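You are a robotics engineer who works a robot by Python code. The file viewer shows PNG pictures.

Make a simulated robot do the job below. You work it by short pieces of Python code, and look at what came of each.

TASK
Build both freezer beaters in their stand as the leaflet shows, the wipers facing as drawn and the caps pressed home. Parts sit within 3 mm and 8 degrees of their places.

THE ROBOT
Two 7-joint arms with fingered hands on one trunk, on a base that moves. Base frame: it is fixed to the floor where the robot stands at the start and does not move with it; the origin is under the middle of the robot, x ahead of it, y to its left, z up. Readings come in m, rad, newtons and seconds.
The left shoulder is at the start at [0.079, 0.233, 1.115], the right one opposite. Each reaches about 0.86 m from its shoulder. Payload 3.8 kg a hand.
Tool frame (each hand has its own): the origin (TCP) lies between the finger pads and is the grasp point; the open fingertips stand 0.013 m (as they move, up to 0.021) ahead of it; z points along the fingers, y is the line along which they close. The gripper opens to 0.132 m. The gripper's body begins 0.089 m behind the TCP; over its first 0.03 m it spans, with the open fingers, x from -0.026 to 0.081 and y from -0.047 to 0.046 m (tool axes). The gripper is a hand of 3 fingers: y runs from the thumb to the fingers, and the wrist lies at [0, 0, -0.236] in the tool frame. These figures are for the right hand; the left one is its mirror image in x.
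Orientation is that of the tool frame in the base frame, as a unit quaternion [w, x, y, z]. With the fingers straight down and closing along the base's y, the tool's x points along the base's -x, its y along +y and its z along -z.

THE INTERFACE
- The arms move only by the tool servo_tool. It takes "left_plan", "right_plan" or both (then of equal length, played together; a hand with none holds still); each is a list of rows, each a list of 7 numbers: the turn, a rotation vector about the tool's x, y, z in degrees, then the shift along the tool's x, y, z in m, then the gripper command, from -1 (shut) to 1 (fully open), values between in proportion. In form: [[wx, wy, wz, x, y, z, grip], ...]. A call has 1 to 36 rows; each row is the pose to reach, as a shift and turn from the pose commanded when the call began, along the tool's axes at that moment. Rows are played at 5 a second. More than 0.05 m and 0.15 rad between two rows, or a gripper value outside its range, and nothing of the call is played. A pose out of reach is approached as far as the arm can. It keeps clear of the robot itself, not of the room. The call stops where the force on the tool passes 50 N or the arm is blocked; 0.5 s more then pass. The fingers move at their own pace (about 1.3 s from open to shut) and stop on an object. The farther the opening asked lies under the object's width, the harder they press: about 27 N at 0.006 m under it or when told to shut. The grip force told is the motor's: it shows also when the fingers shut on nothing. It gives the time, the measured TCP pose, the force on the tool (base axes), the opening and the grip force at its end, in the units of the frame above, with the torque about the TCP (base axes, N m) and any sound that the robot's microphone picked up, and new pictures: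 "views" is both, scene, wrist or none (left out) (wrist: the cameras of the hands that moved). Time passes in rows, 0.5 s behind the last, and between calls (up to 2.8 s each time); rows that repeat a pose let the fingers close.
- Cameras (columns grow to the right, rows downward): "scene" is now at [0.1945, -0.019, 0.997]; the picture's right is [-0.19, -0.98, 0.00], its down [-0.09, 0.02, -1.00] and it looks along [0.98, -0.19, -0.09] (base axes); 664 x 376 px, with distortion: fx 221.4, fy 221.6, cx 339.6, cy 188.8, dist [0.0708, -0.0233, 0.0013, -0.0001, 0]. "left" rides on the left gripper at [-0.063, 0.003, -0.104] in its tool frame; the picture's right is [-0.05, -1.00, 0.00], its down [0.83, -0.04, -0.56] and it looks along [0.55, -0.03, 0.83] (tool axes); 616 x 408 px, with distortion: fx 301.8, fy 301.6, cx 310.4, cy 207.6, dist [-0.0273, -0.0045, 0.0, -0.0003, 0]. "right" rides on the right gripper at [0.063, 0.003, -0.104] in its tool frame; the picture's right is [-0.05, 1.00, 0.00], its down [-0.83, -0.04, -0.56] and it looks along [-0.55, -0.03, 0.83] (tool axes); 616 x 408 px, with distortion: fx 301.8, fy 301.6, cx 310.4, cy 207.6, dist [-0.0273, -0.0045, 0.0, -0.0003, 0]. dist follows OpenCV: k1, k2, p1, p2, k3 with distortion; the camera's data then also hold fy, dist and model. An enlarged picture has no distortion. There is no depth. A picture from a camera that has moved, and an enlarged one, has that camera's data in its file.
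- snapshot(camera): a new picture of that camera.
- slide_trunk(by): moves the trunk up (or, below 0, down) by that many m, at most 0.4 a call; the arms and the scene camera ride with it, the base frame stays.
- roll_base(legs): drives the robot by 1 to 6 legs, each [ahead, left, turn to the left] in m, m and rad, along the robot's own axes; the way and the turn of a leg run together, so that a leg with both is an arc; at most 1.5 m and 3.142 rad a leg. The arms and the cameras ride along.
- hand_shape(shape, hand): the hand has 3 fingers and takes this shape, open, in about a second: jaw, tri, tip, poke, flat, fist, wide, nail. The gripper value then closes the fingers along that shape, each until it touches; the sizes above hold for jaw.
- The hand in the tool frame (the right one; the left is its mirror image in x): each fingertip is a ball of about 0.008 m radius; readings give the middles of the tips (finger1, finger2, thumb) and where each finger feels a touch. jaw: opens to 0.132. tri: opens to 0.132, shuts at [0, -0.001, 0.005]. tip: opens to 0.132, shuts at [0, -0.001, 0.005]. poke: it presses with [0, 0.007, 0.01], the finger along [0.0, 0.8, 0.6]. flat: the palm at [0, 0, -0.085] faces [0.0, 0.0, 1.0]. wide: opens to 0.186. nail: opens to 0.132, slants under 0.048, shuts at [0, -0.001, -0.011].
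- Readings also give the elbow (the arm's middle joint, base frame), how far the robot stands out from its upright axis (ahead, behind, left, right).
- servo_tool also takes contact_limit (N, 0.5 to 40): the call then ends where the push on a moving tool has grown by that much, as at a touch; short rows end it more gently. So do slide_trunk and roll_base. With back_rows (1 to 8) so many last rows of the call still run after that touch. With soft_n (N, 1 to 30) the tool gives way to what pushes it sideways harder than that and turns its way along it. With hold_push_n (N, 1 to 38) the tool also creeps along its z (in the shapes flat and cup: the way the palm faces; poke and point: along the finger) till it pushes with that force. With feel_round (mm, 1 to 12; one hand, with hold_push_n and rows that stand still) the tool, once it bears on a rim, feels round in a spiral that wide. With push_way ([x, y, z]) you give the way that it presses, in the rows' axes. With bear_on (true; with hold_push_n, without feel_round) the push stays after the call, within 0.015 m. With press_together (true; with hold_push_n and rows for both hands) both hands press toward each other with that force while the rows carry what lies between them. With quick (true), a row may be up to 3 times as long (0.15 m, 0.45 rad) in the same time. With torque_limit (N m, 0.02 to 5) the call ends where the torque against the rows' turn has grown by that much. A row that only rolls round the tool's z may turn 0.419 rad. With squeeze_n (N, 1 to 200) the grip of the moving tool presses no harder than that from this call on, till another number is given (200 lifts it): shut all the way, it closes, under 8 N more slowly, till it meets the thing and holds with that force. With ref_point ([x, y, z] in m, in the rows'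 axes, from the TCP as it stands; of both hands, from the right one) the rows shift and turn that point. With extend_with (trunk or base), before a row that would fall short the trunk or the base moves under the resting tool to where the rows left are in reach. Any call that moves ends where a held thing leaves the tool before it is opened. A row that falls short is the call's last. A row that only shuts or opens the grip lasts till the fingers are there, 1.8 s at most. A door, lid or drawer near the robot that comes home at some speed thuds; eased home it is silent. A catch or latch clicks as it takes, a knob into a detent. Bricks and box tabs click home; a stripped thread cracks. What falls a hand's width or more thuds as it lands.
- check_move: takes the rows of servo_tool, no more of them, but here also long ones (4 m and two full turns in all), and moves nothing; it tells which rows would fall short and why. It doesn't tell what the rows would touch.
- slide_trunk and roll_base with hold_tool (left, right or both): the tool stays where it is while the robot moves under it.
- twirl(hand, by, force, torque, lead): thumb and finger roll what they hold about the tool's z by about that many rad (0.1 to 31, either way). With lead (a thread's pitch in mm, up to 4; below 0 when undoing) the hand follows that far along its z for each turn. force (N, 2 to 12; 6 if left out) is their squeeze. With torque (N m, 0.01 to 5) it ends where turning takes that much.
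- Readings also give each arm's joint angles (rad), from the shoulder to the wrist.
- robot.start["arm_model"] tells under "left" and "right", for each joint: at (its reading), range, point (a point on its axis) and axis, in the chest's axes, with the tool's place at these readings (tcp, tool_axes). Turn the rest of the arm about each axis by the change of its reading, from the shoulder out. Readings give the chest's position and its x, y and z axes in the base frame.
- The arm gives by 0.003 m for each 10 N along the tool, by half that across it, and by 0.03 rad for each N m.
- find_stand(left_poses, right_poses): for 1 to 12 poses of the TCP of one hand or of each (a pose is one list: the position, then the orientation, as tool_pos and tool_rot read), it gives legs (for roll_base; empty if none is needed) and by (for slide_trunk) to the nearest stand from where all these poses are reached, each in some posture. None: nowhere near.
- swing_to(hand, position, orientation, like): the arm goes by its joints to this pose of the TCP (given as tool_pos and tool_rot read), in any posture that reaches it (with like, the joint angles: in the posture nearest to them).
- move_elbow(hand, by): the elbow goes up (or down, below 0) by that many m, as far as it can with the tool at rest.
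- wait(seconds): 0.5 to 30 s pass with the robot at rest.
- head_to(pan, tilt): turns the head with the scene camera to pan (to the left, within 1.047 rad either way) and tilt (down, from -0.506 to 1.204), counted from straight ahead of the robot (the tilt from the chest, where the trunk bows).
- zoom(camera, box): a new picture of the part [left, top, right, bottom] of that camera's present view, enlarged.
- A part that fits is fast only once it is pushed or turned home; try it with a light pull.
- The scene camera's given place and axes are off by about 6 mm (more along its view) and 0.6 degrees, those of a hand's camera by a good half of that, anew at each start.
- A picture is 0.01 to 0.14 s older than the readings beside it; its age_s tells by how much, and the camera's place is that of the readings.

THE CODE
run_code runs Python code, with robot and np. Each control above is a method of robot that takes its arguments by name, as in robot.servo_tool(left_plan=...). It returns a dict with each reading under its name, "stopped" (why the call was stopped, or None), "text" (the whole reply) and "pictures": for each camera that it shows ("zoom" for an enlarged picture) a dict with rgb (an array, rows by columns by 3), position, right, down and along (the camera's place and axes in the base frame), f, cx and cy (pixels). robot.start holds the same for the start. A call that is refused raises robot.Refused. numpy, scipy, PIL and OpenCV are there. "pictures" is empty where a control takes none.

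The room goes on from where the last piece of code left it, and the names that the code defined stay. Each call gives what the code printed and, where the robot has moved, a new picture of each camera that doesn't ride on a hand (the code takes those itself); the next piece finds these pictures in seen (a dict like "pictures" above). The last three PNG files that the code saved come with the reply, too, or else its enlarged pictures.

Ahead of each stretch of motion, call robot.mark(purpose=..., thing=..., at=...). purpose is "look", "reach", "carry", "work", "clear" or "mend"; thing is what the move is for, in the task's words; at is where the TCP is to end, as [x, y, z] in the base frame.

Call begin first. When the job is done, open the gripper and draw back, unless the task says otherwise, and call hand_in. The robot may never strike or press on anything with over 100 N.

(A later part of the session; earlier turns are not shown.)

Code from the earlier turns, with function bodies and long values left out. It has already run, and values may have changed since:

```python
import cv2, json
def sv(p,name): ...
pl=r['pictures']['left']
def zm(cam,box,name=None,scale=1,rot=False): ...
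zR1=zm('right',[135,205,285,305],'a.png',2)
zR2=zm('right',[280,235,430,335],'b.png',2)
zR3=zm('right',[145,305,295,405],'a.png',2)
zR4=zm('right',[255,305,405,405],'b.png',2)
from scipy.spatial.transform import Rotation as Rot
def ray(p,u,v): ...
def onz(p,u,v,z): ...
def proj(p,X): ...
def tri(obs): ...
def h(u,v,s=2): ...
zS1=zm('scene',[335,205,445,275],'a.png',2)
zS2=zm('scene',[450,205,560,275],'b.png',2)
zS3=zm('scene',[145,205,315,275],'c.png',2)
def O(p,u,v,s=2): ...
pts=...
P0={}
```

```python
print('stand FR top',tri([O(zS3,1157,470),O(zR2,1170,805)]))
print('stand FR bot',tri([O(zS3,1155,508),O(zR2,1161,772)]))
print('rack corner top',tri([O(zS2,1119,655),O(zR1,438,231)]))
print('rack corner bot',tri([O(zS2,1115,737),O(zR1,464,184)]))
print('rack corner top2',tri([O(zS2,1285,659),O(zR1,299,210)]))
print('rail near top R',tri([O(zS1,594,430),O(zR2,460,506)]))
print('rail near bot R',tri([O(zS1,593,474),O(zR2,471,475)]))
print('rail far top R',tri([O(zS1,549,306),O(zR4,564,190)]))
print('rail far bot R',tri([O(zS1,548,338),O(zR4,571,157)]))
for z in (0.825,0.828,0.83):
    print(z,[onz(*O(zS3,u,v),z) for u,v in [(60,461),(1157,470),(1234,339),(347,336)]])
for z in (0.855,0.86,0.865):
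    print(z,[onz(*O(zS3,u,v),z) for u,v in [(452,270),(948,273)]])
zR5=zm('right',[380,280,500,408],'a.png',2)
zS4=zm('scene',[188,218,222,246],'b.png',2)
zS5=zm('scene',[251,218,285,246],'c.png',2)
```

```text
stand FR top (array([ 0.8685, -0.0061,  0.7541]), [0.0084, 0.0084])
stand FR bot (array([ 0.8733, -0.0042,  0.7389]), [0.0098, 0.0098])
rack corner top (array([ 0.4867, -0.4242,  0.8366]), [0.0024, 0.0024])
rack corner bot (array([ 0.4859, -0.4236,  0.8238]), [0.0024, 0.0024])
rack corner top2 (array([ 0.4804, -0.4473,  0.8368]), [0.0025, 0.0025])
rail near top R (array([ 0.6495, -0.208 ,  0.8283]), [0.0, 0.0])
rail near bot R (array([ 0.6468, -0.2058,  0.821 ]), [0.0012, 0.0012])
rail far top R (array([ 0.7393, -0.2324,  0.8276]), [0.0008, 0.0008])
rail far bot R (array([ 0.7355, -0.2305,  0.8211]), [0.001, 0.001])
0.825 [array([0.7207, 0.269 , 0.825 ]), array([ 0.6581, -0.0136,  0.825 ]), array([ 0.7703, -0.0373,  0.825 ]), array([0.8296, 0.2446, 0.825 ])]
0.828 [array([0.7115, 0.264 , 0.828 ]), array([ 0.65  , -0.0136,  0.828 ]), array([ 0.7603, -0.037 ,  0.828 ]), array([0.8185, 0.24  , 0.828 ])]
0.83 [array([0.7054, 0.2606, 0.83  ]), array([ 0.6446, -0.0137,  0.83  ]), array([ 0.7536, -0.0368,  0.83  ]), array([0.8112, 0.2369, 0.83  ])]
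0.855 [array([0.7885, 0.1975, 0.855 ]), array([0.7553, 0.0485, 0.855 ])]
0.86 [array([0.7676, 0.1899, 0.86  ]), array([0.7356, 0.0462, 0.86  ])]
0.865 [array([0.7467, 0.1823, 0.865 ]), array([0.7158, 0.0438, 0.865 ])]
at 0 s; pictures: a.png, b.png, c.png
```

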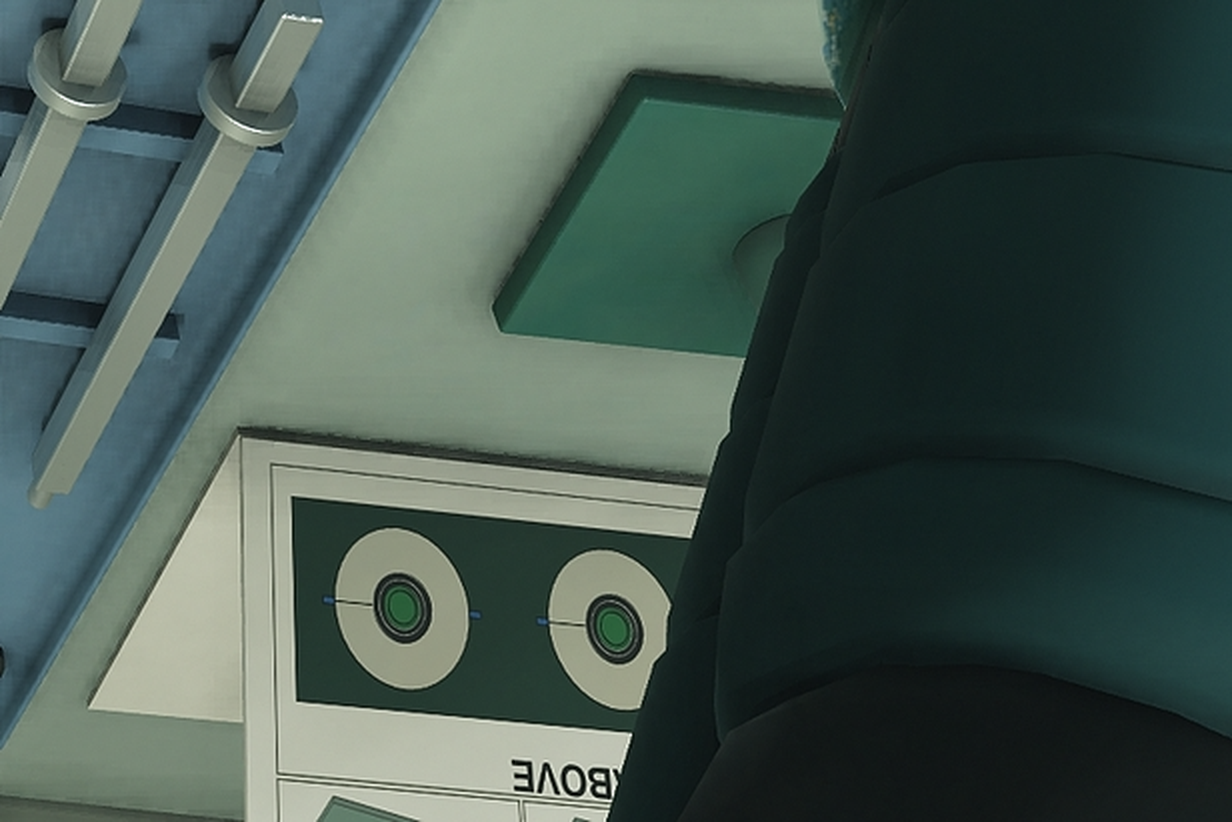

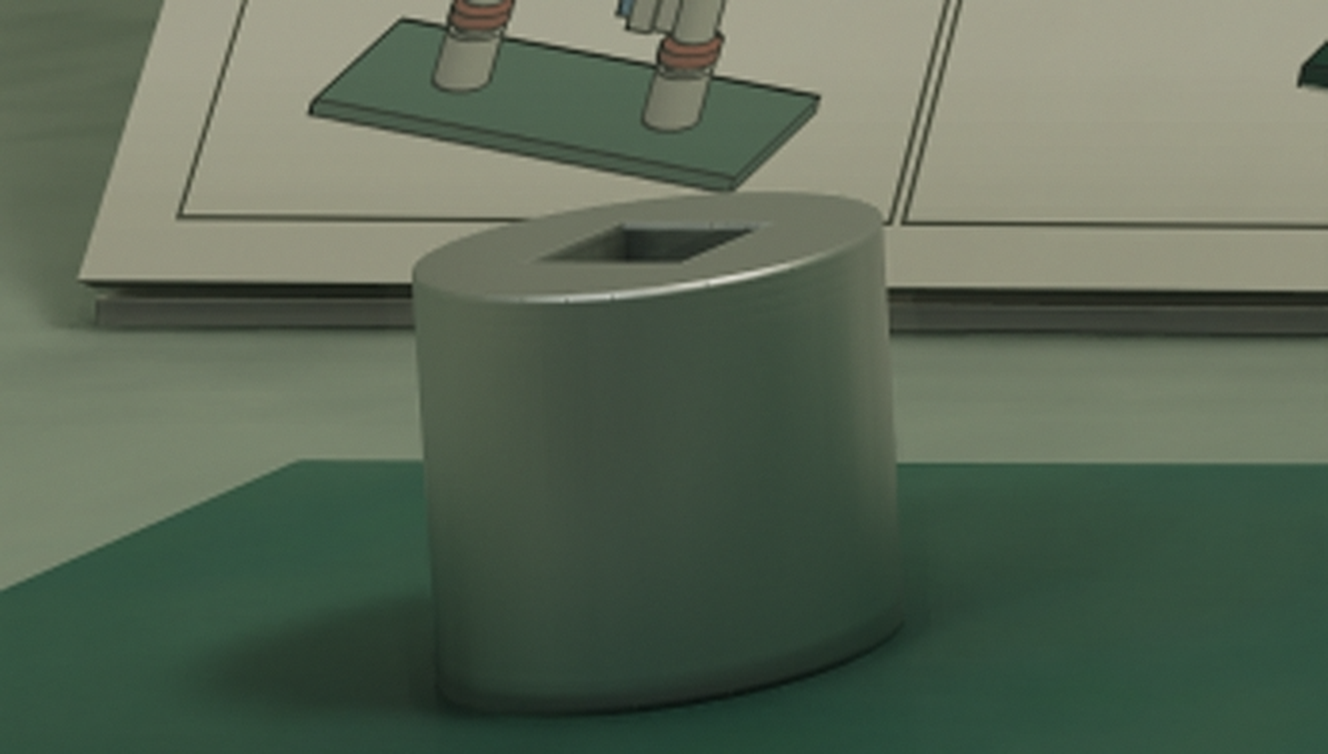

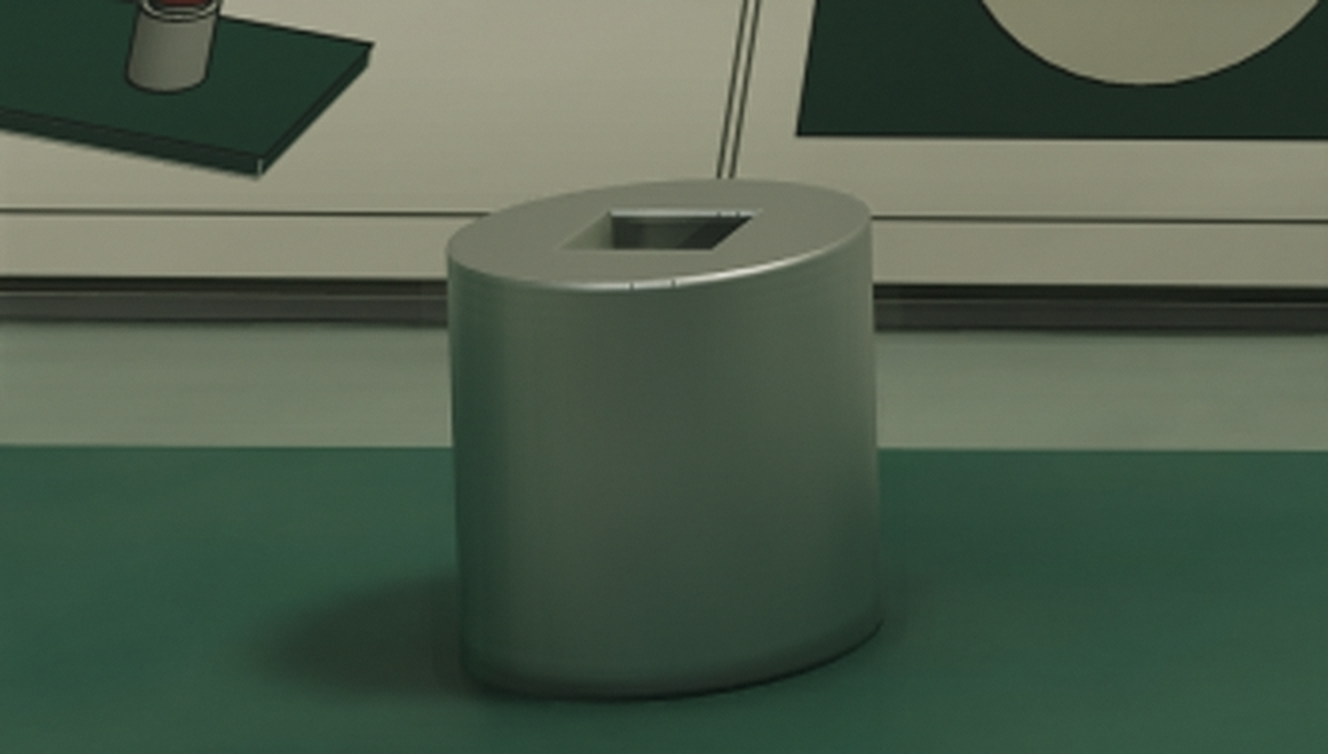

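```python
print('stand FR top',tri([O(zS3,1157,470),O(zR5,644,98)]))
print('stand FR bot',tri([O(zS3,1155,508),O(zR5,632,73)]))
print('stand BR top',tri([O(zS3,1234,339),O(zR5,501,331)]))
# sizes
def dist(p,a,b,z): return np.linalg.norm(onz(*O(p,*a),z)-onz(*O(p,*b),z))
def sq(p,cs,z):
    Q=np.array([onz(*O(p,*c),z) for c in cs]); e=np.roll(Q,-1,0)-Q
    return Q.mean(0),np.linalg.norm(e,axis=1),np.degrees(np.arctan2(e[:,1],e[:,0]))
print('yellow hole',sq(zR2,[(261,192),(319,214),(289,257),(230,234)],0.8309),'dia',dist(zR2,(195,222),(353,222),0.8309))
print('hub hole',sq(zR1,[(581,720),(642,700),(682,742),(620,764)],0.879),'dia',dist(zR1,(558,722),(704,740),0.879))
print('aug hole',sq(zR2,[(41,564),(102,576),(85,614),(23,602)],0.8583),'dia',dist(zR2,(-2,588),(128,588),0.8583))
print('shaft w',dist(zR2,(648,350),(702,358),0.8414), 'collar',dist(zR2,(548,455),(680,470),0.835))
print('green',dist(zR2,(521,178),(648,185),0.834))
print('black',dist(zR3,(752,535),(865,545),0.8374),dist(zR3,(774,540),(842,544),0.8374),dist(zR3,(746,497),(887,503),0.825))
print('red',dist(zR4,(456,527),(590,532),0.83),dist(zR4,(474,552),(574,556),0.8363),sq(zR4,[(501,541),(550,542),(545,568),(497,566)],0.8363))
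print('wiper head',sq(zR1,[(274,443),(319,448),(318,480),(273,474)],0.8732),'blade',sq(zR1,[(287,476),(309,479),(310,537),(290,535)],0.8732))
print('slot outer',sq(zR1,[(510,499),(578,476),(620,528),(553,553)],0.851))
for z in (0.86,0.862):
  print('sockL',sq(zS4,[(622,226),(772,226),(683,263),(528,262)],z)); print('sockR',sq(zS5,[(609,211),(762,212),(712,250),(555,249)],z))
```

```text
stand FR top (array([ 0.6607, -0.0132,  0.8244]), [0.0004, 0.0004])
stand FR bot (array([ 0.6626, -0.0124,  0.8136]), [0.0006, 0.0006])
stand BR top (array([ 0.7688, -0.0371,  0.8257]), [0.0003, 0.0003])
yellow hole (array([ 0.5621, -0.2439,  0.8309]), array([0.0127, 0.0129, 0.0131, 0.0126]), array([  59.8583,  -29.3142, -121.1817,  148.5871])) dia 0.030757845854498755
hub hole (array([ 0.5738, -0.3971,  0.879 ]), array([0.0132, 0.0126, 0.0139, 0.013 ]), array([ 111.0146,   21.9639,  -67.0169, -161.0561])) dia 0.026279384183199573
aug hole (array([ 0.6344, -0.2904,  0.8583]), array([0.0127, 0.0125, 0.013 , 0.0126]), array([  70.034 ,  -20.9341, -109.9391,  157.4094])) dia 0.02630065539169313
shaft w 0.011082248914002252 collar 0.028214621182389883
green 0.024407805170621043
black 0.030704939373441122 0.018473627870769744 0.03900875258011549
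red 0.03681383643436927 0.027282734683461252 (array([ 0.8898, -0.2473,  0.8363]), array([0.0133, 0.0135, 0.0132, 0.013 ]), array([ 84.7776,  -7.4985, -97.5728, 172.825 ]))
wiper head (array([ 0.5094, -0.4413,  0.8732]), array([0.0074, 0.0078, 0.0075, 0.0075]), array([  78.0897,  -18.4356, -103.8554,  160.9806])) blade (array([ 0.5201, -0.4442,  0.8732]), array([0.0037, 0.0144, 0.0034, 0.0145]), array([  75.8906,  -16.652 , -101.2346,  164.4069]))
slot outer (array([ 0.5459, -0.4107,  0.851 ]), array([0.0149, 0.0144, 0.0153, 0.015 ]), array([ 110.0912,   18.5086,  -67.573 , -162.8902]))
sockL (array([0.7671, 0.1896, 0.86  ]), array([0.0134, 0.0126, 0.0137, 0.0123]), array([-101.2268,  166.4612,   77.3773,  -15.1201]))
sockR (array([0.7375, 0.0465, 0.86  ]), array([0.0138, 0.013 , 0.0138, 0.013 ]), array([-102.6815,  166.8368,   77.3895,  -13.235 ]))
sockL (array([0.7588, 0.1866, 0.862 ]), array([0.0132, 0.0125, 0.0135, 0.0121]), array([-101.2268,  166.4612,   77.3773,  -15.1201]))
sockR (array([0.7295, 0.0455, 0.862 ]), array([0.0136, 0.0128, 0.0136, 0.0128]), array([-102.6815,  166.8368,   77.3895,  -13.235 ]))
at 0 s; pictures: none, as the robot has not moved
```

```python
import time, os
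print(os.cpu_count())
AM=robot.start['arm_model']
def fk_chest(side,q):
    m=AM[side]; R=np.eye(3); t=np.zeros(3); pts=[]; axs=[]
    for i in range(7):
        a=np.array(m['axis'][i]);a/=np.linalg.norm(a); p=np.array(m['point'][i])
        pts.append(R@p+t); axs.append(R@a)
        Ri=Rot.from_rotvec(a*(q[i]-m['at'][i])).as_matrix()
        t=R@(p-Ri@p)+t; R=R@Ri
    return R@np.array(m['tcp'])+t, R@np.array(m['tool_axes']).T, np.array(pts), np.array(axs)
def chest(r): return np.array(r['chest position']),np.array(r['chest axes']).T
def fk(side,q,ch):
    c,C=ch; p,R,pts,axs=fk_chest(side,q); return c+C@p,C@R,pts@C.T+c,axs@C.T
ch0=chest(robot.start)
for s in('left','right'):
    p,R,pts,axs=fk(s,robot.start[s+'_joint angles'],ch0); print(p,R,pts,sep='\n')
S0=robot.start['pictures']['scene']
for u,v in [(0,274),(150,279),(330,283),(500,290),(645,296)]:
    print(onz(S0,u,v,0.8135))
print('leaflet',[onz(S0,u,v,0.8135) for u,v in[(183,229),(331,230)]])
print(robot.start['text'][-600:])
```

```text
2
[0.4901 0.0431 1.0608]
[[-1.      0.0006  0.0008]
 [ 0.0007  1.      0.0001]
 [-0.0008  0.0001 -1.    ]]
[[0.0516 0.1738 1.0922]
 [0.0789 0.2331 1.1146]
 [0.1648 0.2643 1.1464]
 [0.3732 0.3091 1.2264]
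 [0.4281 0.2311 1.2556]
 [0.4899 0.043  1.2972]
 [0.49   0.043  1.2421]]
[ 0.2884 -0.2351  1.0746]
[[-1.      0.0008  0.0014]
 [ 0.0008  1.     -0.0007]
 [-0.0014 -0.0006 -1.    ]]
[[ 0.0516 -0.174   1.0922]
 [ 0.062  -0.2422  1.0905]
 [ 0.0672 -0.3143  1.1548]
 [ 0.1025 -0.4694  1.3176]
 [ 0.173  -0.4001  1.3312]
 [ 0.2881 -0.2349  1.311 ]
 [ 0.2882 -0.2349  1.256 ]]
[0.6901 0.4876 0.8135]
[0.6175 0.2181 0.8135]
[ 0.5366 -0.0712  0.8135]
[ 0.4733 -0.3216  0.8135]
[ 0.4228 -0.5135  0.8135]
leaflet [array([0.9514, 0.3146, 0.8135]), array([ 0.8397, -0.1208,  0.8135])]
0.3, -0.3, -0.4]
right_ft_torque: [0.02, 0.02, 0.01]
right_width: 0.1319
right_grip_force: 0.1
right_shape: jaw
right_fingertips: [[0.0131, 0.0738, 0.005], [-0.0118, 0.0739, 0.0047], [-0.0005, -0.0745, 0.0042]]
right_joint angles: [0.522, 2.327, 0.497, 2.271, -0.663, 1.47, 2.534]
right_elbow: [0.1046, -0.47, 1.3182]
trunk travel left (down, up): [-0.4, 0.082]
robot x, y, heading: [-0.0003, -0.0014, -0.001]
stands out: [0.578, 0.28, 0.374, 0.545]
chest position: [0.0333, -0.0001, 1.1003]
chest axes: [[0.9148, 0.0, -0.4039], [0.0, 1.0, 0.0], [0.4039, 0.0, 0.9148]]
head pan, tilt: [-0.195, 0.091]
at 0 s; pictures: none, as the robot has not moved
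```

```python
for uv,z in [((290,142),0.03),((340,142),0.03),((283,185),0.08)]:
    print('toe',onz(pl,*uv,z))
def quat(R): q=Rot.from_matrix(R).as_quat(); return [float(q[3]),float(q[0]),float(q[1]),float(q[2])]
def qR(q): return Rot.from_quat([q[1],q[2],q[3],q[0]]).as_matrix()
def Rz(d): return Rot.from_euler('z',d,degrees=True).as_matrix()
def Ry(d): return Rot.from_euler('y',d,degrees=True).as_matrix()
def Rx(d): return Rot.from_euler('x',d,degrees=True).as_matrix()
# right hand: yaw = heading of the camera side (tool +x); tilt>0 leans the fingers toward that heading (camera on top)
RD=np.array([[1,0,0],[0,-1,0],[0,0,-1.]])
def RH(yaw,tilt=0): return Rz(yaw)@Ry(-tilt)@RD
print(RH(0,30))
P0['hub4']=onz(*O(zR3,541,703),0.878); P0['yellow2']=onz(*O(zR3,1151,621),0.831); P0['red2']=onz(*O(zS2,331,382),0.8365)
print(P0['hub4'],P0['yellow2'],P0['red2'])
def pose(p,R): return [float(x) for x in p]+quat(R)
for name,ps in {
 'black1':[pose([0.9733,-0.212,0.832],RH(-15))],
 'far':[pose([0.9733,-0.212,0.832],RH(-15)),pose(P0['hub4'],RH(-15)),pose(P0['yellow2'],RH(-15)),pose(P0['green2'],RH(-15))],
 'tops':[pose([0.76,0.187,1.11],RH(30)),pose([0.73,0.046,1.11],RH(30))],
 'all':[pose([0.9733,-0.212,0.832],RH(-15)),pose(P0['hub4'],RH(-15)),pose(P0['green2'],RH(-15)),pose([0.76,0.187,1.11],RH(30)),pose([0.73,0.046,1.11],RH(30))]}.items():
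    r=robot.find_stand(right_poses=ps); print(name,r['text'])
```

```text
toe [0.1069 0.1045 0.03  ]
toe [ 0.1172 -0.0926  0.03  ]
toe [-0.0609  0.128   0.08  ]
[[ 0.866  0.     0.5  ]
 [ 0.    -1.     0.   ]
 [ 0.5    0.    -0.866]]
[ 0.8745 -0.4731  0.878 ] [ 0.937  -0.3232  0.831 ] [ 0.6231 -0.4057  0.8365]
black1 legs: [[0.225, -0.075, 0.0], [0.0, 0.0, 1.047]]
by: 0.0
far legs: [[0.225, -0.075, 0.0], [0.0, 0.0, 1.047]]
by: 0.0
tops legs: [[0.3, 0.3, 0.0]]
by: 0.0
all legs: [[0.225, -0.075, 0.0], [0.0, 0.0, 1.047]]
by: 0.0
at 0 s; pictures: scene
```

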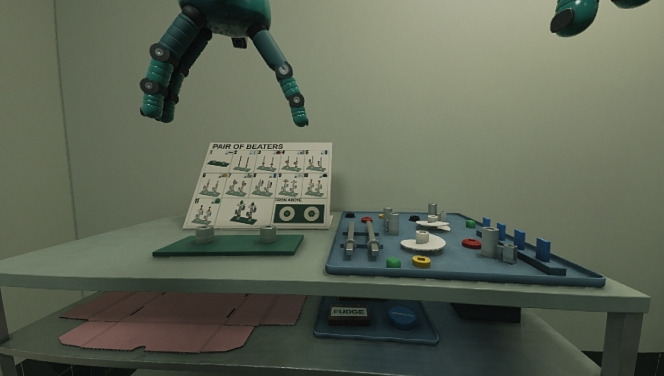

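```python
LIM={s:np.array(AM[s]['range']) for s in AM}
_A={s:np.array(AM[s]['axis'])/np.linalg.norm(AM[s]['axis'],axis=1)[:,None] for s in AM}
_K={s:np.array([[[0,-a[2],a[1]],[a[2],0,-a[0]],[-a[1],a[0],0]] for a in _A[s]]) for s in AM}
_P={s:np.array(AM[s]['point']) for s in AM}
def fk_chest(side,q):
    m=AM[side]; R=np.eye(3); t=np.zeros(3); pts=np.zeros((7,3)); axs=np.zeros((7,3))
    for i in range(7):
        p=_P[side][i]; K=_K[side][i]; pts[i]=R@p+t; axs[i]=R@_A[side][i]; d=q[i]-m['at'][i]
        Ri=np.eye(3)+np.sin(d)*K+(1-np.cos(d))*K@K
        t=R@(p-Ri@p)+t; R=R@Ri
    return R@np.array(m['tcp'])+t, R@np.array(m['tool_axes']).T, pts, axs
def logR(R): return cv2.Rodrigues(R)[0].ravel()
def ik(side,p,R,ch,q0,it=60,cen=0.15):
    q=np.array(q0,float); L=LIM[side]; mid=L.mean(1); hw=(L[:,1]-L[:,0])/2
    for k in range(it):
        pp,RR,pts,axs=fk(side,q,ch)
        e=np.r_[p-pp,0.3*logR(R@RR.T)]
        J=np.r_[np.cross(axs,pp-pts).T,0.3*axs.T]
        Ji=J.T@np.linalg.inv(J@J.T+2e-4*np.eye(6))
        g=-((q-mid)/hw)**5/hw
        dq=Ji@e+(cen if k<it-6 else 0)*(np.eye(7)-Ji@J)@g*3
        n=np.abs(dq).max()
        if n>0.3: dq*=0.3/n
        q=np.clip(q+dq,L[:,0],L[:,1])
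    pp,RR,pts,axs=fk(side,q,ch)
    err=np.linalg.norm(np.r_[p-pp,0.3*logR(R@RR.T)])
    return q,err,np.minimum(q-L[:,0],L[:,1]-q).min(),pts
def chest_at(x,y,psi,dz=0):
    c,C=ch0; return Rz(psi)@c+np.array([x,y,dz]),Rz(psi)@C
U=np.array([np.cos(np.radians(-15.4)),np.sin(np.radians(-15.4)),0]); V=np.array([-U[1],U[0],0]); Z=np.array([0,0,1.])
qseed=[2.0,1.0,1.0,1.5,1.0,-1.5,0.0]
ql=robot.start['left_joint angles']
for sg in ([1,1,1,1,1,1,1],[1,1,-1,1,-1,1,-1],[1,1,1,1,1,-1,1],[1,1,-1,1,-1,-1,-1],[1,1,-1,1,1,1,1],[1,1,1,1,-1,1,-1]):
    p,R,pts,_=fk('right',np.array(ql)*sg,ch0); print(sg,p,R[:,0],R[:,2])
for e in (0.035,0.3,0.5,0.8):
    q=np.array(robot.start['right_joint angles']);q[3]=e; _,_,pts,_=fk('right',q,ch0); print(e,np.linalg.norm(pts[5]-pts[1]))
```

```text
[1, 1, 1, 1, 1, 1, 1] [ 0.4901 -0.0432  1.0609] [1.     0.0007 0.0009] [ 0.0009 -0.0001 -1.    ]
[1, 1, -1, 1, -1, 1, -1] [ 0.2357 -0.6607  1.1425] [-0.7135  0.6945 -0.0927] [-0.0909 -0.2229 -0.9705]
[1, 1, 1, 1, 1, -1, 1] [ 0.46   -0.1335  1.5137] [ 0.8131 -0.5685 -0.1252] [-0.1264 -0.3824  0.9153]
[1, 1, -1, 1, -1, -1, -1] [ 0.3184 -0.4772  1.5591] [-0.9636  0.2036  0.1731] [0.2591 0.5531 0.7917]
[1, 1, -1, 1, 1, 1, 1] [ 0.1813 -0.4331  1.5116] [ 0.6209 -0.3072  0.7211] [-0.3206  0.74    0.5912]
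[1, 1, 1, 1, -1, 1, -1] [ 0.3273 -0.0792  1.4649] [-0.7227  0.0608 -0.6885] [-0.6884 -0.1524  0.7091]
0.035 0.6210531869515056
0.3 0.6220008814314055
0.5 0.6155011345135875
0.8 0.5942768494026103
at 0 s; pictures: none, as the robot has not moved
```

```python
sockL=np.array([0.761,0.187,0.8615]); sockR=np.array([0.731,0.046,0.8615])
def at(p,z): return np.array([p[0],p[1],z])
cands={
 'black1':(at(P0['black1(left)'],0.832),RH(10)),
 'hub4':(at(P0['hub4'],0.868),RH(-20)),
 'green2':(at(P0['green2'],0.834),RH(-20)),
 'green1':(at(P0['green1'],0.834),RH(-15)),
 'wip1':(at(P0['wip1'],0.865),RH(-15)),
 'topL':(at(sockL,1.115),RH(60)),
 'topR':(at(sockR,1.115),RH(50)),
 'wipLup':(at(sockL,1.05)-0.037*V,RH(-102)),
 'wipRup':(at(sockR,1.05)-0.037*V,RH(-102)),
 'wipLlo':(at(sockL,0.93)+0.037*V,RH(78)),
 'shaftL':(at(sockL,0.95),RH(78,90)),
 'shaftR':(at(sockR,0.95),RH(78,90)),
}
print(list(cands))
t0=time.time()
for dz in (0,0.07):
 for ub in (0.30,0.35):
  for vb in (0.05,0.12,0.2):
   for psi in (-15,5,25):
    b=ub*U+vb*V; ch=chest_at(b[0],b[1],psi,dz); out=[]
    for k,(p,R) in cands.items():
        q,err,mg,pts=ik('right',p,R,ch,ql,it=30)
        out.append('  x  ' if err>0.002 else '%.2f '%mg)
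    print(dz,ub,vb,psi,' '.join(out))
print(time.time()-t0)
```

```text
['black1', 'hub4', 'green2', 'green1', 'wip1', 'topL', 'topR', 'wipLup', 'wipRup', 'wipLlo', 'shaftL', 'shaftR']
0 0.3 0.05 -15   x   0.54  0.65  0.01  0.00    x   0.27    x   0.43    x   0.71  0.60 
0 0.3 0.05 5 0.60  0.61  0.68    x     x   0.16  0.31  0.39  0.45  0.36  0.51  0.30 
0 0.3 0.05 25 0.69  0.45  0.20    x     x   0.28  0.27  0.43  0.40  0.53  0.32  0.07 
0 0.3 0.12 -15   x   0.52  0.65    x   0.13  0.11  0.31  0.38  0.45  0.11  0.72  0.49 
0 0.3 0.12 5 0.62  0.63  0.62    x     x   0.28  0.31  0.44  0.44  0.53  0.43  0.20 
0 0.3 0.12 25 0.74  0.40  0.20    x     x   0.29  0.23  0.43  0.27  0.55  0.16    x  
0 0.3 0.2 -15 0.31  0.43  0.63    x   0.32  0.28  0.32  0.44  0.45  0.50  0.56  0.42 
0 0.3 0.2 5 0.63  0.63  0.61    x     x   0.31  0.28  0.45  0.37  0.56  0.27  0.17 
0 0.3 0.2 25 0.73  0.41  0.24    x     x   0.27  0.16  0.41  0.11  0.53  0.04  0.03 
0 0.35 0.05 -15 0.51  0.58  0.68    x     x     x   0.30  0.22  0.45    x   0.57  0.45 
0 0.35 0.05 5 0.63  0.65  0.55    x     x   0.22  0.33  0.42  0.47  0.39  0.37  0.17 
0 0.35 0.05 25 0.71  0.31  0.09    x     x   0.30  0.29  0.45  0.38  0.54  0.22    x  
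0 0.35 0.12 -15 0.58  0.57  0.69    x   0.00  0.22  0.33  0.40  0.47  0.20  0.60  0.32 
0 0.35 0.12 5 0.65  0.68  0.48    x     x   0.30  0.33  0.46  0.46  0.55  0.31  0.07 
0 0.35 0.12 25 0.74  0.26  0.10    x     x   0.31  0.26  0.46  0.18  0.57  0.06    x  
0 0.35 0.2 -15 0.60  0.56  0.69    x   0.16  0.31  0.34  0.45  0.47  0.50  0.41  0.25 
0 0.35 0.2 5 0.66  0.71  0.47    x     x   0.33  0.30  0.48  0.25  0.58  0.14  0.03 
0 0.35 0.2 25 0.62  0.25  0.14    x     x   0.30  0.20  0.35  0.01  0.45    x     x  
0.07 0.3 0.05 -15   x   0.63  0.76  0.08  0.04    x   0.39  0.14  0.54    x   0.65  0.67 
0.07 0.3 0.05 5 0.69  0.75  0.78    x     x   0.33  0.42  0.50  0.56  0.34  0.58  0.44 
0.07 0.3 0.05 25 0.82  0.55  0.37    x     x   0.39  0.39  0.54  0.36  0.61  0.42  0.22 
0.07 0.3 0.12 -15   x   0.62  0.77    x   0.16  0.32  0.42  0.50  0.56  0.08  0.68  0.63 
0.07 0.3 0.12 5 0.72  0.78  0.72    x   0.07  0.40  0.42  0.55  0.47  0.61  0.56  0.35 
0.07 0.3 0.12 25 0.88  0.51  0.37    x     x   0.41  0.36  0.55  0.16  0.63  0.31    x  
0.07 0.3 0.2 -15   x   0.29  0.75    x   0.36  0.40  0.43  0.54  0.56  0.46  0.67  0.54 
0.07 0.3 0.2 5 0.74  0.78  0.72    x   0.08  0.42  0.40  0.56  0.27  0.64  0.41  0.31 
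0.07 0.3 0.2 25 0.83  0.53  0.17    x     x   0.39  0.17  0.32    x   0.52  0.20    x  
0.07 0.35 0.05 -15 0.29  0.68  0.80    x     x     x   0.42  0.24  0.56    x   0.63  0.58 
0.07 0.35 0.05 5 0.73  0.81  0.64    x     x   0.36  0.44  0.53  0.58  0.36  0.46  0.32 
0.07 0.35 0.05 25 0.85  0.43  0.28    x     x   0.41  0.41  0.56  0.27  0.62  0.27  0.12 
0.07 0.35 0.12 -15 0.67  0.68  0.82    x   0.03  0.37  0.44  0.51  0.58  0.15  0.63  0.47 
0.07 0.35 0.12 5 0.75  0.85  0.60    x     x   0.42  0.44  0.57  0.36  0.62  0.45  0.22 
0.07 0.35 0.12 25 0.79  0.38  0.27    x   0.10  0.42  0.27  0.52  0.06  0.64  0.22    x  
0.07 0.35 0.2 -15 0.69  0.67  0.82    x   0.25  0.42  0.45  0.55  0.43  0.46  0.55  0.40 
0.07 0.35 0.2 5 0.78  0.79  0.59    x   0.03  0.44  0.33  0.55  0.14  0.65  0.29  0.18 
0.07 0.35 0.2 25 0.73  0.39  0.22    x     x   0.42  0.07  0.24    x   0.44  0.01    x  
8.1244637966156
at 0 s; pictures: none, as the robot has not moved
```

```python
qr0=robot.start['right_joint angles']
seeds=[ql,[0.52,2.33,0.5,2.27,-0.66,1.47,-0.6],[0.5,1.2,-0.5,2.2,-1,1.5,0]]
def best(p,R,ch,side='right'):
    b=None
    for s in seeds:
        q,err,mg,pts=ik(side,p,R,ch,s,it=30)
        if err<0.002 and (b is None or mg>b[0]): b=(mg,q,pts)
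    return b
c2={
 'black1':(at(P0['black1(left)'],0.832),[RH(y) for y in(-20,20)]),
 'green1':(at(P0['green1'],0.834),[RH(y) for y in(-15,30,75)]),
 'yel1':(at(P0['yellow1'],0.83),[RH(y) for y in(-15,30,75)]),
 'aug1':(at(P0['aug1'],0.85),[RH(y) for y in(-15,30,75)]),
 'hub3':(at(P0['hub3(near right)'],0.868),[RH(y) for y in(-15,30)]),
 'wip1':(at(P0['wip1'],0.865),[RH(-15)]),
 'wip2':(at(P0['wip2'],0.865),[RH(-15)]),
 'shL':(np.array([0.70,-0.146,0.838]),[RH(-15)]),
 'shR':(np.array([0.69,-0.194,0.838]),[RH(-15)]),
 'topL':(at(sockL,1.115),[RH(60)]),
 'wipLlo':(at(sockL,0.93)+0.037*V,[RH(78)]),
 'shaftR':(at(sockR,0.95),[RH(78,90)]),
}
print(list(c2))
t0=time.time()
for dz in (0.0,0.07):
 for ub in (0.27,0.31,0.35):
  for vb in (0.18,0.25,0.32):
   for psi in (-25,-15,0):
    b=ub*U+vb*V; ch=chest_at(b[0],b[1],psi,dz); out=[]
    for k,(p,Rs) in c2.items():
        bs=[best(p,R,ch) for R in Rs]; bs=[x[0] for x in bs if x]
        out.append('  x  ' if not bs else '%.2f '%max(bs))
    print(dz,ub,vb,psi,' '.join(out))
    if time.time()-t0>100: break
print(time.time()-t0)
```

```text
['black1', 'green1', 'yel1', 'aug1', 'hub3', 'wip1', 'wip2', 'shL', 'shR', 'topL', 'wipLlo', 'shaftR']
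0.0 0.27 0.18 -25   x   0.09  0.19  0.50  0.51  0.50  0.66  0.66  0.63    x   0.10  0.42 
0.0 0.27 0.18 -15   x   0.07  0.16  0.35  0.44  0.45  0.62  0.48  0.46  0.23  0.40  0.54 
0.0 0.27 0.18 0 0.59    x     x   0.24  0.33  0.34  0.41  0.24  0.26  0.29  0.54  0.35 
0.0 0.27 0.25 -25   x   0.15  0.24  0.56  0.66  0.66  0.66  0.61  0.61  0.26  0.43  0.40 
0.0 0.27 0.25 -15   x   0.06  0.20  0.43  0.59  0.49  0.59  0.44  0.45  0.29  0.54  0.44 
0.0 0.27 0.25 0 0.60    x   0.04  0.34  0.40  0.38  0.41  0.32  0.33  0.31  0.56  0.36 
0.0 0.27 0.32 -25   x   0.28  0.36  0.66  0.66  0.70  0.65  0.60  0.64  0.30  0.55  0.36 
0.0 0.27 0.32 -15   x   0.12  0.30  0.57  0.56  0.49  0.60  0.44  0.49  0.31  0.56  0.40 
0.0 0.27 0.32 0 0.60    x   0.18  0.48  0.40  0.38  0.42  0.29  0.38  0.30  0.57  0.41 
0.0 0.31 0.18 -25   x   0.00  0.12  0.35  0.39  0.42  0.54  0.50  0.47  0.22  0.19  0.56 
0.0 0.31 0.18 -15 0.49    x   0.02  0.30  0.34  0.33  0.49  0.33  0.30  0.27  0.43  0.43 
0.0 0.31 0.18 0 0.62    x     x   0.11  0.21  0.24  0.38  0.17  0.20  0.31  0.55  0.22 
0.0 0.31 0.25 -25   x   0.08  0.22  0.42  0.55  0.60  0.71  0.44  0.45  0.29  0.46  0.45 
0.0 0.31 0.25 -15 0.56    x   0.05  0.37  0.50  0.45  0.51  0.28  0.30  0.31  0.56  0.41 
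0.0 0.31 0.25 0 0.63    x     x   0.21  0.38  0.36  0.38  0.17  0.16  0.32  0.57  0.23 
0.0 0.31 0.32 -25   x   0.13  0.31  0.52  0.71  0.61  0.70  0.44  0.49  0.32  0.57  0.41 
0.0 0.31 0.32 -15 0.56  0.00  0.18  0.48  0.49  0.45  0.51  0.29  0.35  0.32  0.58  0.43 
0.0 0.31 0.32 0 0.64    x   0.07  0.35  0.38  0.37  0.39  0.18  0.25  0.31  0.52  0.28 
0.0 0.35 0.18 -25 0.40    x   0.03  0.20  0.34  0.32  0.44  0.35  0.31  0.26  0.24  0.44 
0.0 0.35 0.18 -15 0.60    x     x   0.16  0.22  0.23  0.38  0.19  0.16  0.29  0.44  0.29 
0.0 0.35 0.18 0 0.65    x     x     x   0.10  0.16  0.28  0.09  0.05  0.32  0.57  0.10 
0.0 0.35 0.25 -25 0.56    x   0.07  0.28  0.47  0.51  0.66  0.29  0.30  0.31  0.48  0.42 
0.0 0.35 0.25 -15 0.61    x     x   0.22  0.39  0.41  0.46  0.14  0.20  0.33  0.58  0.28 
0.0 0.35 0.25 0 0.66    x     x   0.08  0.29  0.32  0.36  0.03  0.04  0.33  0.59  0.11 
0.0 0.35 0.32 -25 0.56    x   0.16  0.41  0.62  0.51  0.68  0.29  0.34  0.33  0.58  0.44 
0.0 0.35 0.32 -15 0.61    x   0.07  0.36  0.45  0.42  0.46  0.26  0.30  0.34  0.59  0.32 
0.0 0.35 0.32 0 0.67    x     x   0.24  0.36  0.33  0.37  0.05  0.11  0.32  0.43  0.17 
0.07 0.27 0.18 -25   x   0.15  0.25  0.54  0.55  0.52  0.68  0.71  0.68  0.30  0.06  0.58 
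0.07 0.27 0.18 -15   x   0.04  0.15  0.39  0.45  0.47  0.61  0.53  0.51  0.36  0.36  0.57 
0.07 0.27 0.18 0 0.68    x     x   0.26  0.35  0.36  0.51  0.30  0.29  0.40  0.61  0.46 
0.07 0.27 0.25 -25   x   0.16  0.30  0.60  0.69  0.70  0.82  0.66  0.66  0.38  0.39  0.20 
0.07 0.27 0.25 -15   x   0.14  0.27  0.47  0.62  0.66  0.77  0.49  0.50  0.41  0.62  0.45 
0.07 0.27 0.25 0 0.69    x   0.10  0.37  0.53  0.50  0.57  0.28  0.31  0.42  0.64  0.31 
0.07 0.27 0.32 -25   x   0.23  0.41  0.71  0.82  0.77  0.81  0.65  0.69  0.41  0.62  0.17 
0.07 0.27 0.32 -15   x   0.14  0.33  0.60  0.77  0.69  0.79  0.49  0.54  0.42  0.64  0.20 
0.07 0.27 0.32 0 0.70  0.05  0.24  0.51  0.55  0.50  0.57  0.32  0.40  0.41  0.62  0.24 
0.07 0.31 0.18 -25   x   0.02  0.11  0.39  0.42  0.42  0.57  0.55  0.52  0.36  0.15  0.60 
0.07 0.31 0.18 -15 0.22  0.01  0.10  0.25  0.35  0.36  0.51  0.38  0.36  0.39  0.39  0.54 
0.07 0.31 0.18 0 0.72    x     x   0.14  0.24  0.27  0.40  0.16  0.19  0.42  0.63  0.34 
0.07 0.31 0.25 -25   x   0.08  0.17  0.46  0.57  0.62  0.73  0.50  0.50  0.41  0.42  0.48 
0.07 0.31 0.25 -15 0.49  0.01  0.14  0.34  0.52  0.56  0.71  0.34  0.35  0.42  0.62  0.45 
0.07 0.31 0.25 0 0.74    x     x   0.24  0.42  0.44  0.51  0.24  0.25  0.43  0.65  0.26 
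0.07 0.31 0.32 -25   x   0.21  0.29  0.57  0.75  0.80  0.82  0.49  0.54  0.43  0.64  0.20 
0.07 0.31 0.32 -15 0.50  0.04  0.23  0.48  0.70  0.63  0.74  0.34  0.40  0.44  0.65  0.27 
0.07 0.31 0.32 0 0.75    x   0.14  0.39  0.50  0.47  0.51  0.19  0.28  0.43  0.51  0.27 
0.07 0.35 0.18 -25   x     x   0.05  0.25  0.35  0.34  0.45  0.40  0.37  0.38  0.18  0.55 
0.07 0.35 0.18 -15 0.69    x     x   0.22  0.24  0.26  0.40  0.25  0.21  0.41  0.39  0.41 
0.07 0.35 0.18 0 0.75    x     x   0.02  0.13  0.19  0.30  0.07  0.12  0.43  0.64  0.26 
0.07 0.35 0.25 -25 0.43  0.02  0.15  0.32  0.47  0.54  0.66  0.35  0.35  0.43  0.42  0.49 
0.07 0.35 0.25 -15 0.70    x     x   0.28  0.41  0.46  0.60  0.19  0.21  0.44  0.61  0.39 
0.07 0.35 0.25 0 0.77    x     x   0.13  0.32  0.40  0.47  0.10  0.06  0.45  0.66  0.25 
0.07 0.35 0.32 -25 0.46  0.08  0.25  0.44  0.68  0.74  0.75  0.34  0.39  0.44  0.64  0.23 
0.07 0.35 0.32 -15 0.71    x   0.13  0.39  0.61  0.58  0.65  0.21  0.26  0.45  0.65  0.25 
0.07 0.35 0.32 0 0.79    x   0.05  0.28  0.46  0.42  0.48  0.08  0.16  0.44  0.42  0.29 
44.051490783691406
at 0 s; pictures: none, as the robot has not moved
```

```python
def test_stand(b,psi,poses,side='right'):
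    out={}
    for k,(p,R) in poses.items():
        p2=Rz(-psi)@(p-np.array([b[0],b[1],0])); R2=Rz(-psi)@R
        r=robot.find_stand(**{side+'_poses':[pose(p2,R2)]}); out[k]=(r.get('legs'),r.get('by'))
    return out
c3={k:v for k,v in cands.items()}
c3.update({'green1':(at(P0['green1'],0.838),RH(30)),'green1b':(at(P0['green1'],0.838),RH(-15)),'yel1':(at(P0['yellow1'],0.835),RH(0)),'yel2':(at(P0['yellow2'],0.835),RH(0)),
 'red1':(at(P0['red1(far)'],0.835),RH(-7)),'black2':(at(P0['black2'],0.835),RH(-7)),'shL':(np.array([0.72,-0.151,0.84]),RH(-15)),'shR':(np.array([0.71,-0.199,0.84]),RH(-15)),
 'wipRlo':(at(sockR,0.93)+0.037*V,RH(78)),'topL78':(at(sockL,1.115),RH(78)),'topR78':(at(sockR,1.115),RH(78)),'topR-12':(at(sockR,1.115),RH(-12)),'topL-12':(at(sockL,1.115),RH(-12))})
t0=time.time()
b=0.28*U+0.29*V
for k,v in test_stand(b,-20,c3).items(): print(k,v)
print(time.time()-t0,b)
```

```text
black1 ([[0.225, 0.0, 0.0]], 0.0)
hub4 ([[0.225, 0.0, 0.0]], 0.0)
green2 ([[0.15, -0.075, 0.0]], 0.0)
green1 ([], 0.0)
wip1 ([], 0.0)
topL ([[0.075, 0.075, 0.0]], 0.0)
topR ([], 0.0)
wipLup ([[0.075, 0.0, 0.0]], 0.0)
wipRup ([], 0.0)
wipLlo ([[0.0, 0.075, 0.0]], 0.0)
shaftL ([], 0.0)
shaftR ([], 0.0)
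green1b ([], 0.0)
yel1 ([], 0.0)
yel2 ([[0.225, 0.0, 0.0]], 0.0)
red1 ([[0.15, 0.0, 0.0]], 0.0)
black2 ([[0.15, -0.075, 0.0]], 0.0)
shL ([], 0.0)
shR ([], 0.0)
wipRlo ([], 0.0)
topL78 ([[0.075, 0.075, 0.0]], 0.0)
topR78 ([], 0.0)
topR-12 ([], 0.0)
topL-12 ([[0.075, 0.075, 0.0]], 0.0)
4.910930871963501 [0.347  0.2052 0.    ]
at 0 s; pictures: scene
```

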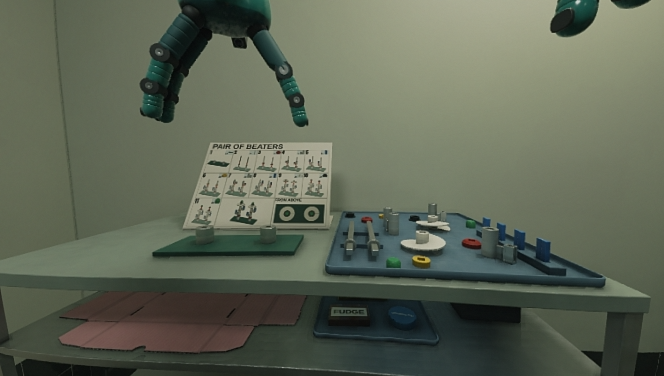

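```python
def row(p0,R0,p,R,g):
    return [float(x) for x in np.degrees(logR_(R0.T@R))]+[float(x) for x in R0.T@(np.array(p)-p0)]+[float(g)]
def logR_(R): return Rot.from_matrix(R).as_rotvec()
pR0=np.array(robot.start['right_tool_pos']); RR0=qR(robot.start['right_tool_rot'])
def chk(b,psi,p,R):
    p2=Rz(-psi)@(p-np.array([b[0],b[1],0])); R2=Rz(-psi)@R
    rows=[row(pR0,RR0,pR0+[0.05,-0.03,0],RH(100),1),row(pR0,RR0,pR0+[0.12,-0.03,-0.03],RH(20),1),row(pR0,RR0,p2,R2,1)]
    return robot.check_move(right_plan=rows)['text']
b=0.32*U+0.26*V
t0=time.time()
for k in ['black1','hub4','green2','yel2','red1','topL78','wipLup','green1','green1b']:
    print(k,chk(b,-17,*c3[k]))
print(time.time()-t0)
```

```text
black1 right hand would fall short: row 1, 2, 3 (row 1: joint 2, 7 at its end (1 is at the shoulder); short by 0.025 m and 0.611 rad; another posture of the arm reaches the last pose; with extend_with the robot looks for a place from which the rows are in reach)
right fingertips at the last pose, as now bent (base frame): [[0.725, -0.247, 0.827], [0.703, -0.258, 0.827], [0.646, -0.12, 0.828]]
hub4 right hand would fall short: row 1, 2, 3 (row 1: joint 2, 7 at its end (1 is at the shoulder); short by 0.025 m and 0.611 rad; the last pose is in reach with the trunk moved by -0.05 m; with extend_with the robot looks for a place from which the rows are in reach)
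right fingertips at the last pose, as now bent (base frame): [[0.67, -0.54, 0.863], [0.646, -0.539, 0.863], [0.666, -0.391, 0.864]]
green2 right hand would fall short: row 1, 2, 3 (row 1: joint 2, 7 at its end (1 is at the shoulder); short by 0.025 m and 0.611 rad; another posture of the arm reaches the last pose; with extend_with the robot looks for a place from which the rows are in reach)
right fingertips at the last pose, as now bent (base frame): [[0.58, -0.622, 0.829], [0.556, -0.62, 0.829], [0.576, -0.472, 0.83]]
yel2 right hand would fall short: row 1, 2, 3 (row 1: joint 2, 7 at its end (1 is at the shoulder); short by 0.025 m and 0.611 rad; another posture of the arm reaches the last pose; with extend_with the robot looks for a place from which the rows are in reach)
right fingertips at the last pose, as now bent (base frame): [[0.711, -0.371, 0.83], [0.688, -0.378, 0.83], [0.656, -0.232, 0.831]]
red1 right hand would fall short: row 1, 2, 3 (row 1: joint 2, 7 at its end (1 is at the shoulder); short by 0.025 m and 0.611 rad; another posture of the arm reaches the last pose; with extend_with the robot looks for a place from which the rows are in reach)
right fingertips at the last pose, as now bent (base frame): [[0.634, -0.317, 0.83], [0.61, -0.321, 0.83], [0.596, -0.172, 0.831]]
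topL78 right hand would fall short: row 1, 2, 3 (row 1: joint 2, 7 at its end (1 is at the shoulder); short by 0.025 m and 0.611 rad; another posture of the arm reaches the last pose; with extend_with the robot looks for a place from which the rows are in reach)
right fingertips at the last pose, as now bent (base frame): [[0.433, 0.151, 1.11], [0.435, 0.127, 1.11], [0.286, 0.126, 1.111]]
wipLup right hand would fall short: row 1, 2, 3 (row 1: joint 2, 7 at its end (1 is at the shoulder); short by 0.025 m and 0.611 rad; another posture of the arm reaches the last pose; with extend_with the robot looks for a place from which the rows are in reach)
right fingertips at the last pose, as now bent (base frame): [[0.289, 0.077, 1.045], [0.287, 0.101, 1.045], [0.436, 0.102, 1.046]]
green1 right hand would fall short: row 1, 2, 3 (row 1: joint 2, 7 at its end (1 is at the shoulder); short by 0.025 m and 0.611 rad; the last pose is in reach with the trunk moved by 0.05 m; with extend_with the robot looks for a place from which the rows are in reach)
right fingertips at the last pose, as now bent (base frame): [[0.329, -0.326, 0.833], [0.313, -0.344, 0.833], [0.212, -0.233, 0.834]]
green1b right hand would fall short: row 1, 2, 3 (row 1: joint 2, 7 at its end (1 is at the shoulder); short by 0.025 m and 0.611 rad; the last pose is in reach with the trunk moved by 0.05 m; with extend_with the robot looks for a place from which the rows are in reach)
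right fingertips at the last pose, as now bent (base frame): [[0.281, -0.358, 0.833], [0.257, -0.359, 0.833], [0.264, -0.21, 0.834]]
2.854813575744629
at 0 s; pictures: scene
```

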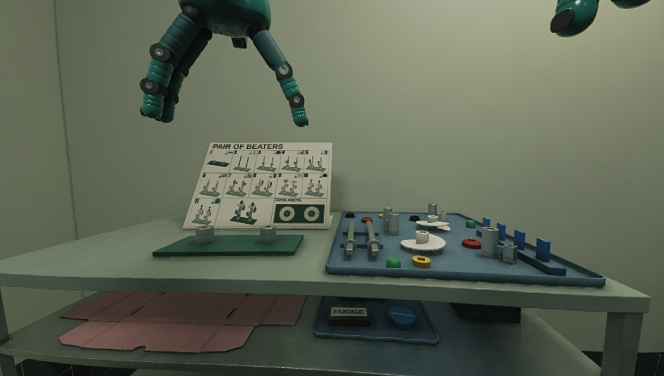

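```python
def chk(b,psi,p,R):
    p2=Rz(-psi)@(p-np.array([b[0],b[1],0])); R2=Rz(-psi)@R
    rows=[row(pR0,RR0,pR0+[0.06,-0.02,0],RH(-100),1),row(pR0,RR0,pR0+[0.14,-0.02,-0.03],RH(-20),1),row(pR0,RR0,p2,R2,1)]
    return robot.check_move(right_plan=rows)['text'].split('\n')[0]
for ub,vb,psi in [(0.32,0.26,-17),(0.29,0.26,-15)]:
  b=ub*U+vb*V; print(ub,vb,psi)
  for k in ['black1','hub4','green2','yel2','red1','black2','topL78','topR-12','wipLup','wipLlo','green1','green1b','yel1','shaftL','shaftR']:
    print(k,chk(b,psi,*c3[k]))
```

```text
0.32 0.26 -17
black1 right hand would fall short: row 3 (row 3: joint 2 at its end (1 is at the shoulder); short by 0.215 m and 3.491 rad; another posture of the arm reaches the last pose; with extend_with the robot looks for a place from which the rows are in reach)
hub4 right hand would fall short: row 3 (row 3: joint 1, 2 at its end (1 is at the shoulder); short by 0.11 m and 0.087 rad; the last pose is in reach with the trunk moved by -0.05 m; with extend_with the robot looks for a place from which the rows are in reach)
green2 right hand would fall short: row 3 (row 3: joint 1, 2 at its end (1 is at the shoulder); short by 0.018 m and 0.017 rad; another posture of the arm reaches the last pose; with extend_with the robot looks for a place from which the rows are in reach)
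yel2 right hand would fall short: row 3 (row 3: joint 2 at its end (1 is at the shoulder); short by 0.165 m and 2.81 rad; another posture of the arm reaches the last pose; with extend_with the robot looks for a place from which the rows are in reach)
red1 right hand would fall short: row 3 (row 3: joint 2 at its end (1 is at the shoulder); short by 0.118 m and 2.426 rad; another posture of the arm reaches the last pose; with extend_with the robot looks for a place from which the rows are in reach)
black2 right hand would fall short: row 3 (row 3: joint 2, 7 at its end (1 is at the shoulder); short by 0.107 m and 1.833 rad; another posture of the arm reaches the last pose; with extend_with the robot looks for a place from which the rows are in reach)
topL78 right hand would fall short: row 3 (row 3: joint 2 at its end (1 is at the shoulder); short by 0.288 m and 3.072 rad; another posture of the arm reaches the last pose; with extend_with the robot looks for a place from which the rows are in reach)
topR-12 right hand would fall short: row 3 (row 3: joint 2 at its end (1 is at the shoulder); short by 0.144 m and 3.176 rad; another posture of the arm reaches the last pose; with extend_with the robot looks for a place from which the rows are in reach)
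wipLup right hand would fall short: row 3 (row 3: joint 2 at its end (1 is at the shoulder); short by 0.244 m and 0.785 rad; another posture of the arm reaches the last pose; with extend_with the robot looks for a place from which the rows are in reach)
wipLlo right hand would fall short: row 3 (row 3: joint 2 at its end (1 is at the shoulder); short by 0.329 m and 3.124 rad; another posture of the arm reaches the last pose; with extend_with the robot looks for a place from which the rows are in reach)
green1 right hand would fall short: row 3 (row 3: joint 2, 7 at its end (1 is at the shoulder); short by 0.087 m and 1.676 rad; the last pose is in reach with the trunk moved by 0.05 m; with extend_with the robot looks for a place from which the rows are in reach)
green1b right hand would fall short: row 3 (row 3: joint 2, 7 at its end (1 is at the shoulder); short by 0.109 m and 2.409 rad; the last pose is in reach with the trunk moved by 0.05 m; with extend_with the robot looks for a place from which the rows are in reach)
yel1 right hand would fall short: row 3 (row 3: joint 2, 7 at its end (1 is at the shoulder); short by 0.094 m and 2.007 rad; another posture of the arm reaches the last pose; with extend_with the robot looks for a place from which the rows are in reach)
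shaftL right hand would fall short: row 3 (row 3: joint 2 at its end (1 is at the shoulder); short by 0.344 m and 3.613 rad; another posture of the arm reaches the last pose; with extend_with the robot looks for a place from which the rows are in reach)
shaftR right hand would fall short: row 3 (row 3: joint 2 at its end (1 is at the shoulder); short by 0.217 m and 3.473 rad; another posture of the arm reaches the last pose; with extend_with the robot looks for a place from which the rows are in reach)
0.29 0.26 -15
black1 right hand would fall short: row 3 (row 3: joint 2 at its end (1 is at the shoulder); short by 0.225 m and 3.508 rad; the last pose is in reach with the trunk moved by -0.05 m; with extend_with the robot looks for a place from which the rows are in reach)
hub4 right hand would fall short: row 3 (row 3: joint 1, 2 at its end (1 is at the shoulder); short by 0.129 m and 0.087 rad; no clear posture reaches the last pose from here; it does with the base 0.1 m ahead and 0.0 to the left; it does with the tool turned by [-0.052, -0.524, 0.0] rad about the base axes; with extend_with the robot looks for a place from which the rows are in reach)
green2 right hand would fall short: row 3 (row 3: joint 1, 2 at its end (1 is at the shoulder); short by 0.041 m and 0.017 rad; another posture of the arm reaches the last pose; with extend_with the robot looks for a place from which the rows are in reach)
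yel2 right hand would fall short: row 3 (row 3: joint 2 at its end (1 is at the shoulder); short by 0.18 m and 2.915 rad; the last pose is in reach with the trunk moved by -0.05 m; with extend_with the robot looks for a place from which the rows are in reach)
red1 right hand would fall short: row 3 (row 3: joint 2 at its end (1 is at the shoulder); short by 0.128 m and 2.513 rad; another posture of the arm reaches the last pose; with extend_with the robot looks for a place from which the rows are in reach)
black2 right hand would fall short: row 3 (row 3: joint 2, 7 at its end (1 is at the shoulder); short by 0.114 m and 1.833 rad; another posture of the arm reaches the last pose; with extend_with the robot looks for a place from which the rows are in reach)
topL78 right hand would fall short: row 3 (row 3: joint 2 at its end (1 is at the shoulder); short by 0.278 m and 3.107 rad; no clear posture reaches the last pose from here; it does with the base 0.1 m ahead and 0.0 to the left; it does with the tool turned by [0.262, 0.017, 0.0] rad about the base axes; with extend_with the robot looks for a place from which the rows are in reach)
topR-12 right hand would fall short: row 3 (row 3: joint 2 at its end (1 is at the shoulder); short by 0.136 m and 3.229 rad; another posture of the arm reaches the last pose; with extend_with the robot looks for a place from which the rows are in reach)
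wipLup right hand would fall short: row 3 (row 3: joint 2 at its end (1 is at the shoulder); short by 0.234 m and 0.803 rad; another posture of the arm reaches the last pose; with extend_with the robot looks for a place from which the rows are in reach)
wipLlo right hand would fall short: row 3 (row 3: joint 2 at its end (1 is at the shoulder); short by 0.319 m and 3.194 rad; another posture of the arm reaches the last pose; with extend_with the robot looks for a place from which the rows are in reach)
green1 right hand would fall short: row 3 (row 3: joint 2, 7 at its end (1 is at the shoulder); short by 0.083 m and 1.676 rad; another posture of the arm reaches the last pose; with extend_with the robot looks for a place from which the rows are in reach)
green1b right hand would fall short: row 3 (row 3: joint 2, 7 at its end (1 is at the shoulder); short by 0.104 m and 2.409 rad; another posture of the arm reaches the last pose; with extend_with the robot looks for a place from which the rows are in reach)
yel1 right hand would fall short: row 3 (row 3: joint 2, 7 at its end (1 is at the shoulder); short by 0.091 m and 1.99 rad; another posture of the arm reaches the last pose; with extend_with the robot looks for a place from which the rows are in reach)
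shaftL right hand would fall short: row 3 (row 3: joint 2 at its end (1 is at the shoulder); short by 0.331 m and 3.648 rad; another posture of the arm reaches the last pose; with extend_with the robot looks for a place from which the rows are in reach)
shaftR right hand would fall short: row 3 (row 3: joint 2 at its end (1 is at the shoulder); short by 0.205 m and 3.491 rad; another posture of the arm reaches the last pose; with extend_with the robot looks for a place from which the rows are in reach)
at 0 s; pictures: scene
```

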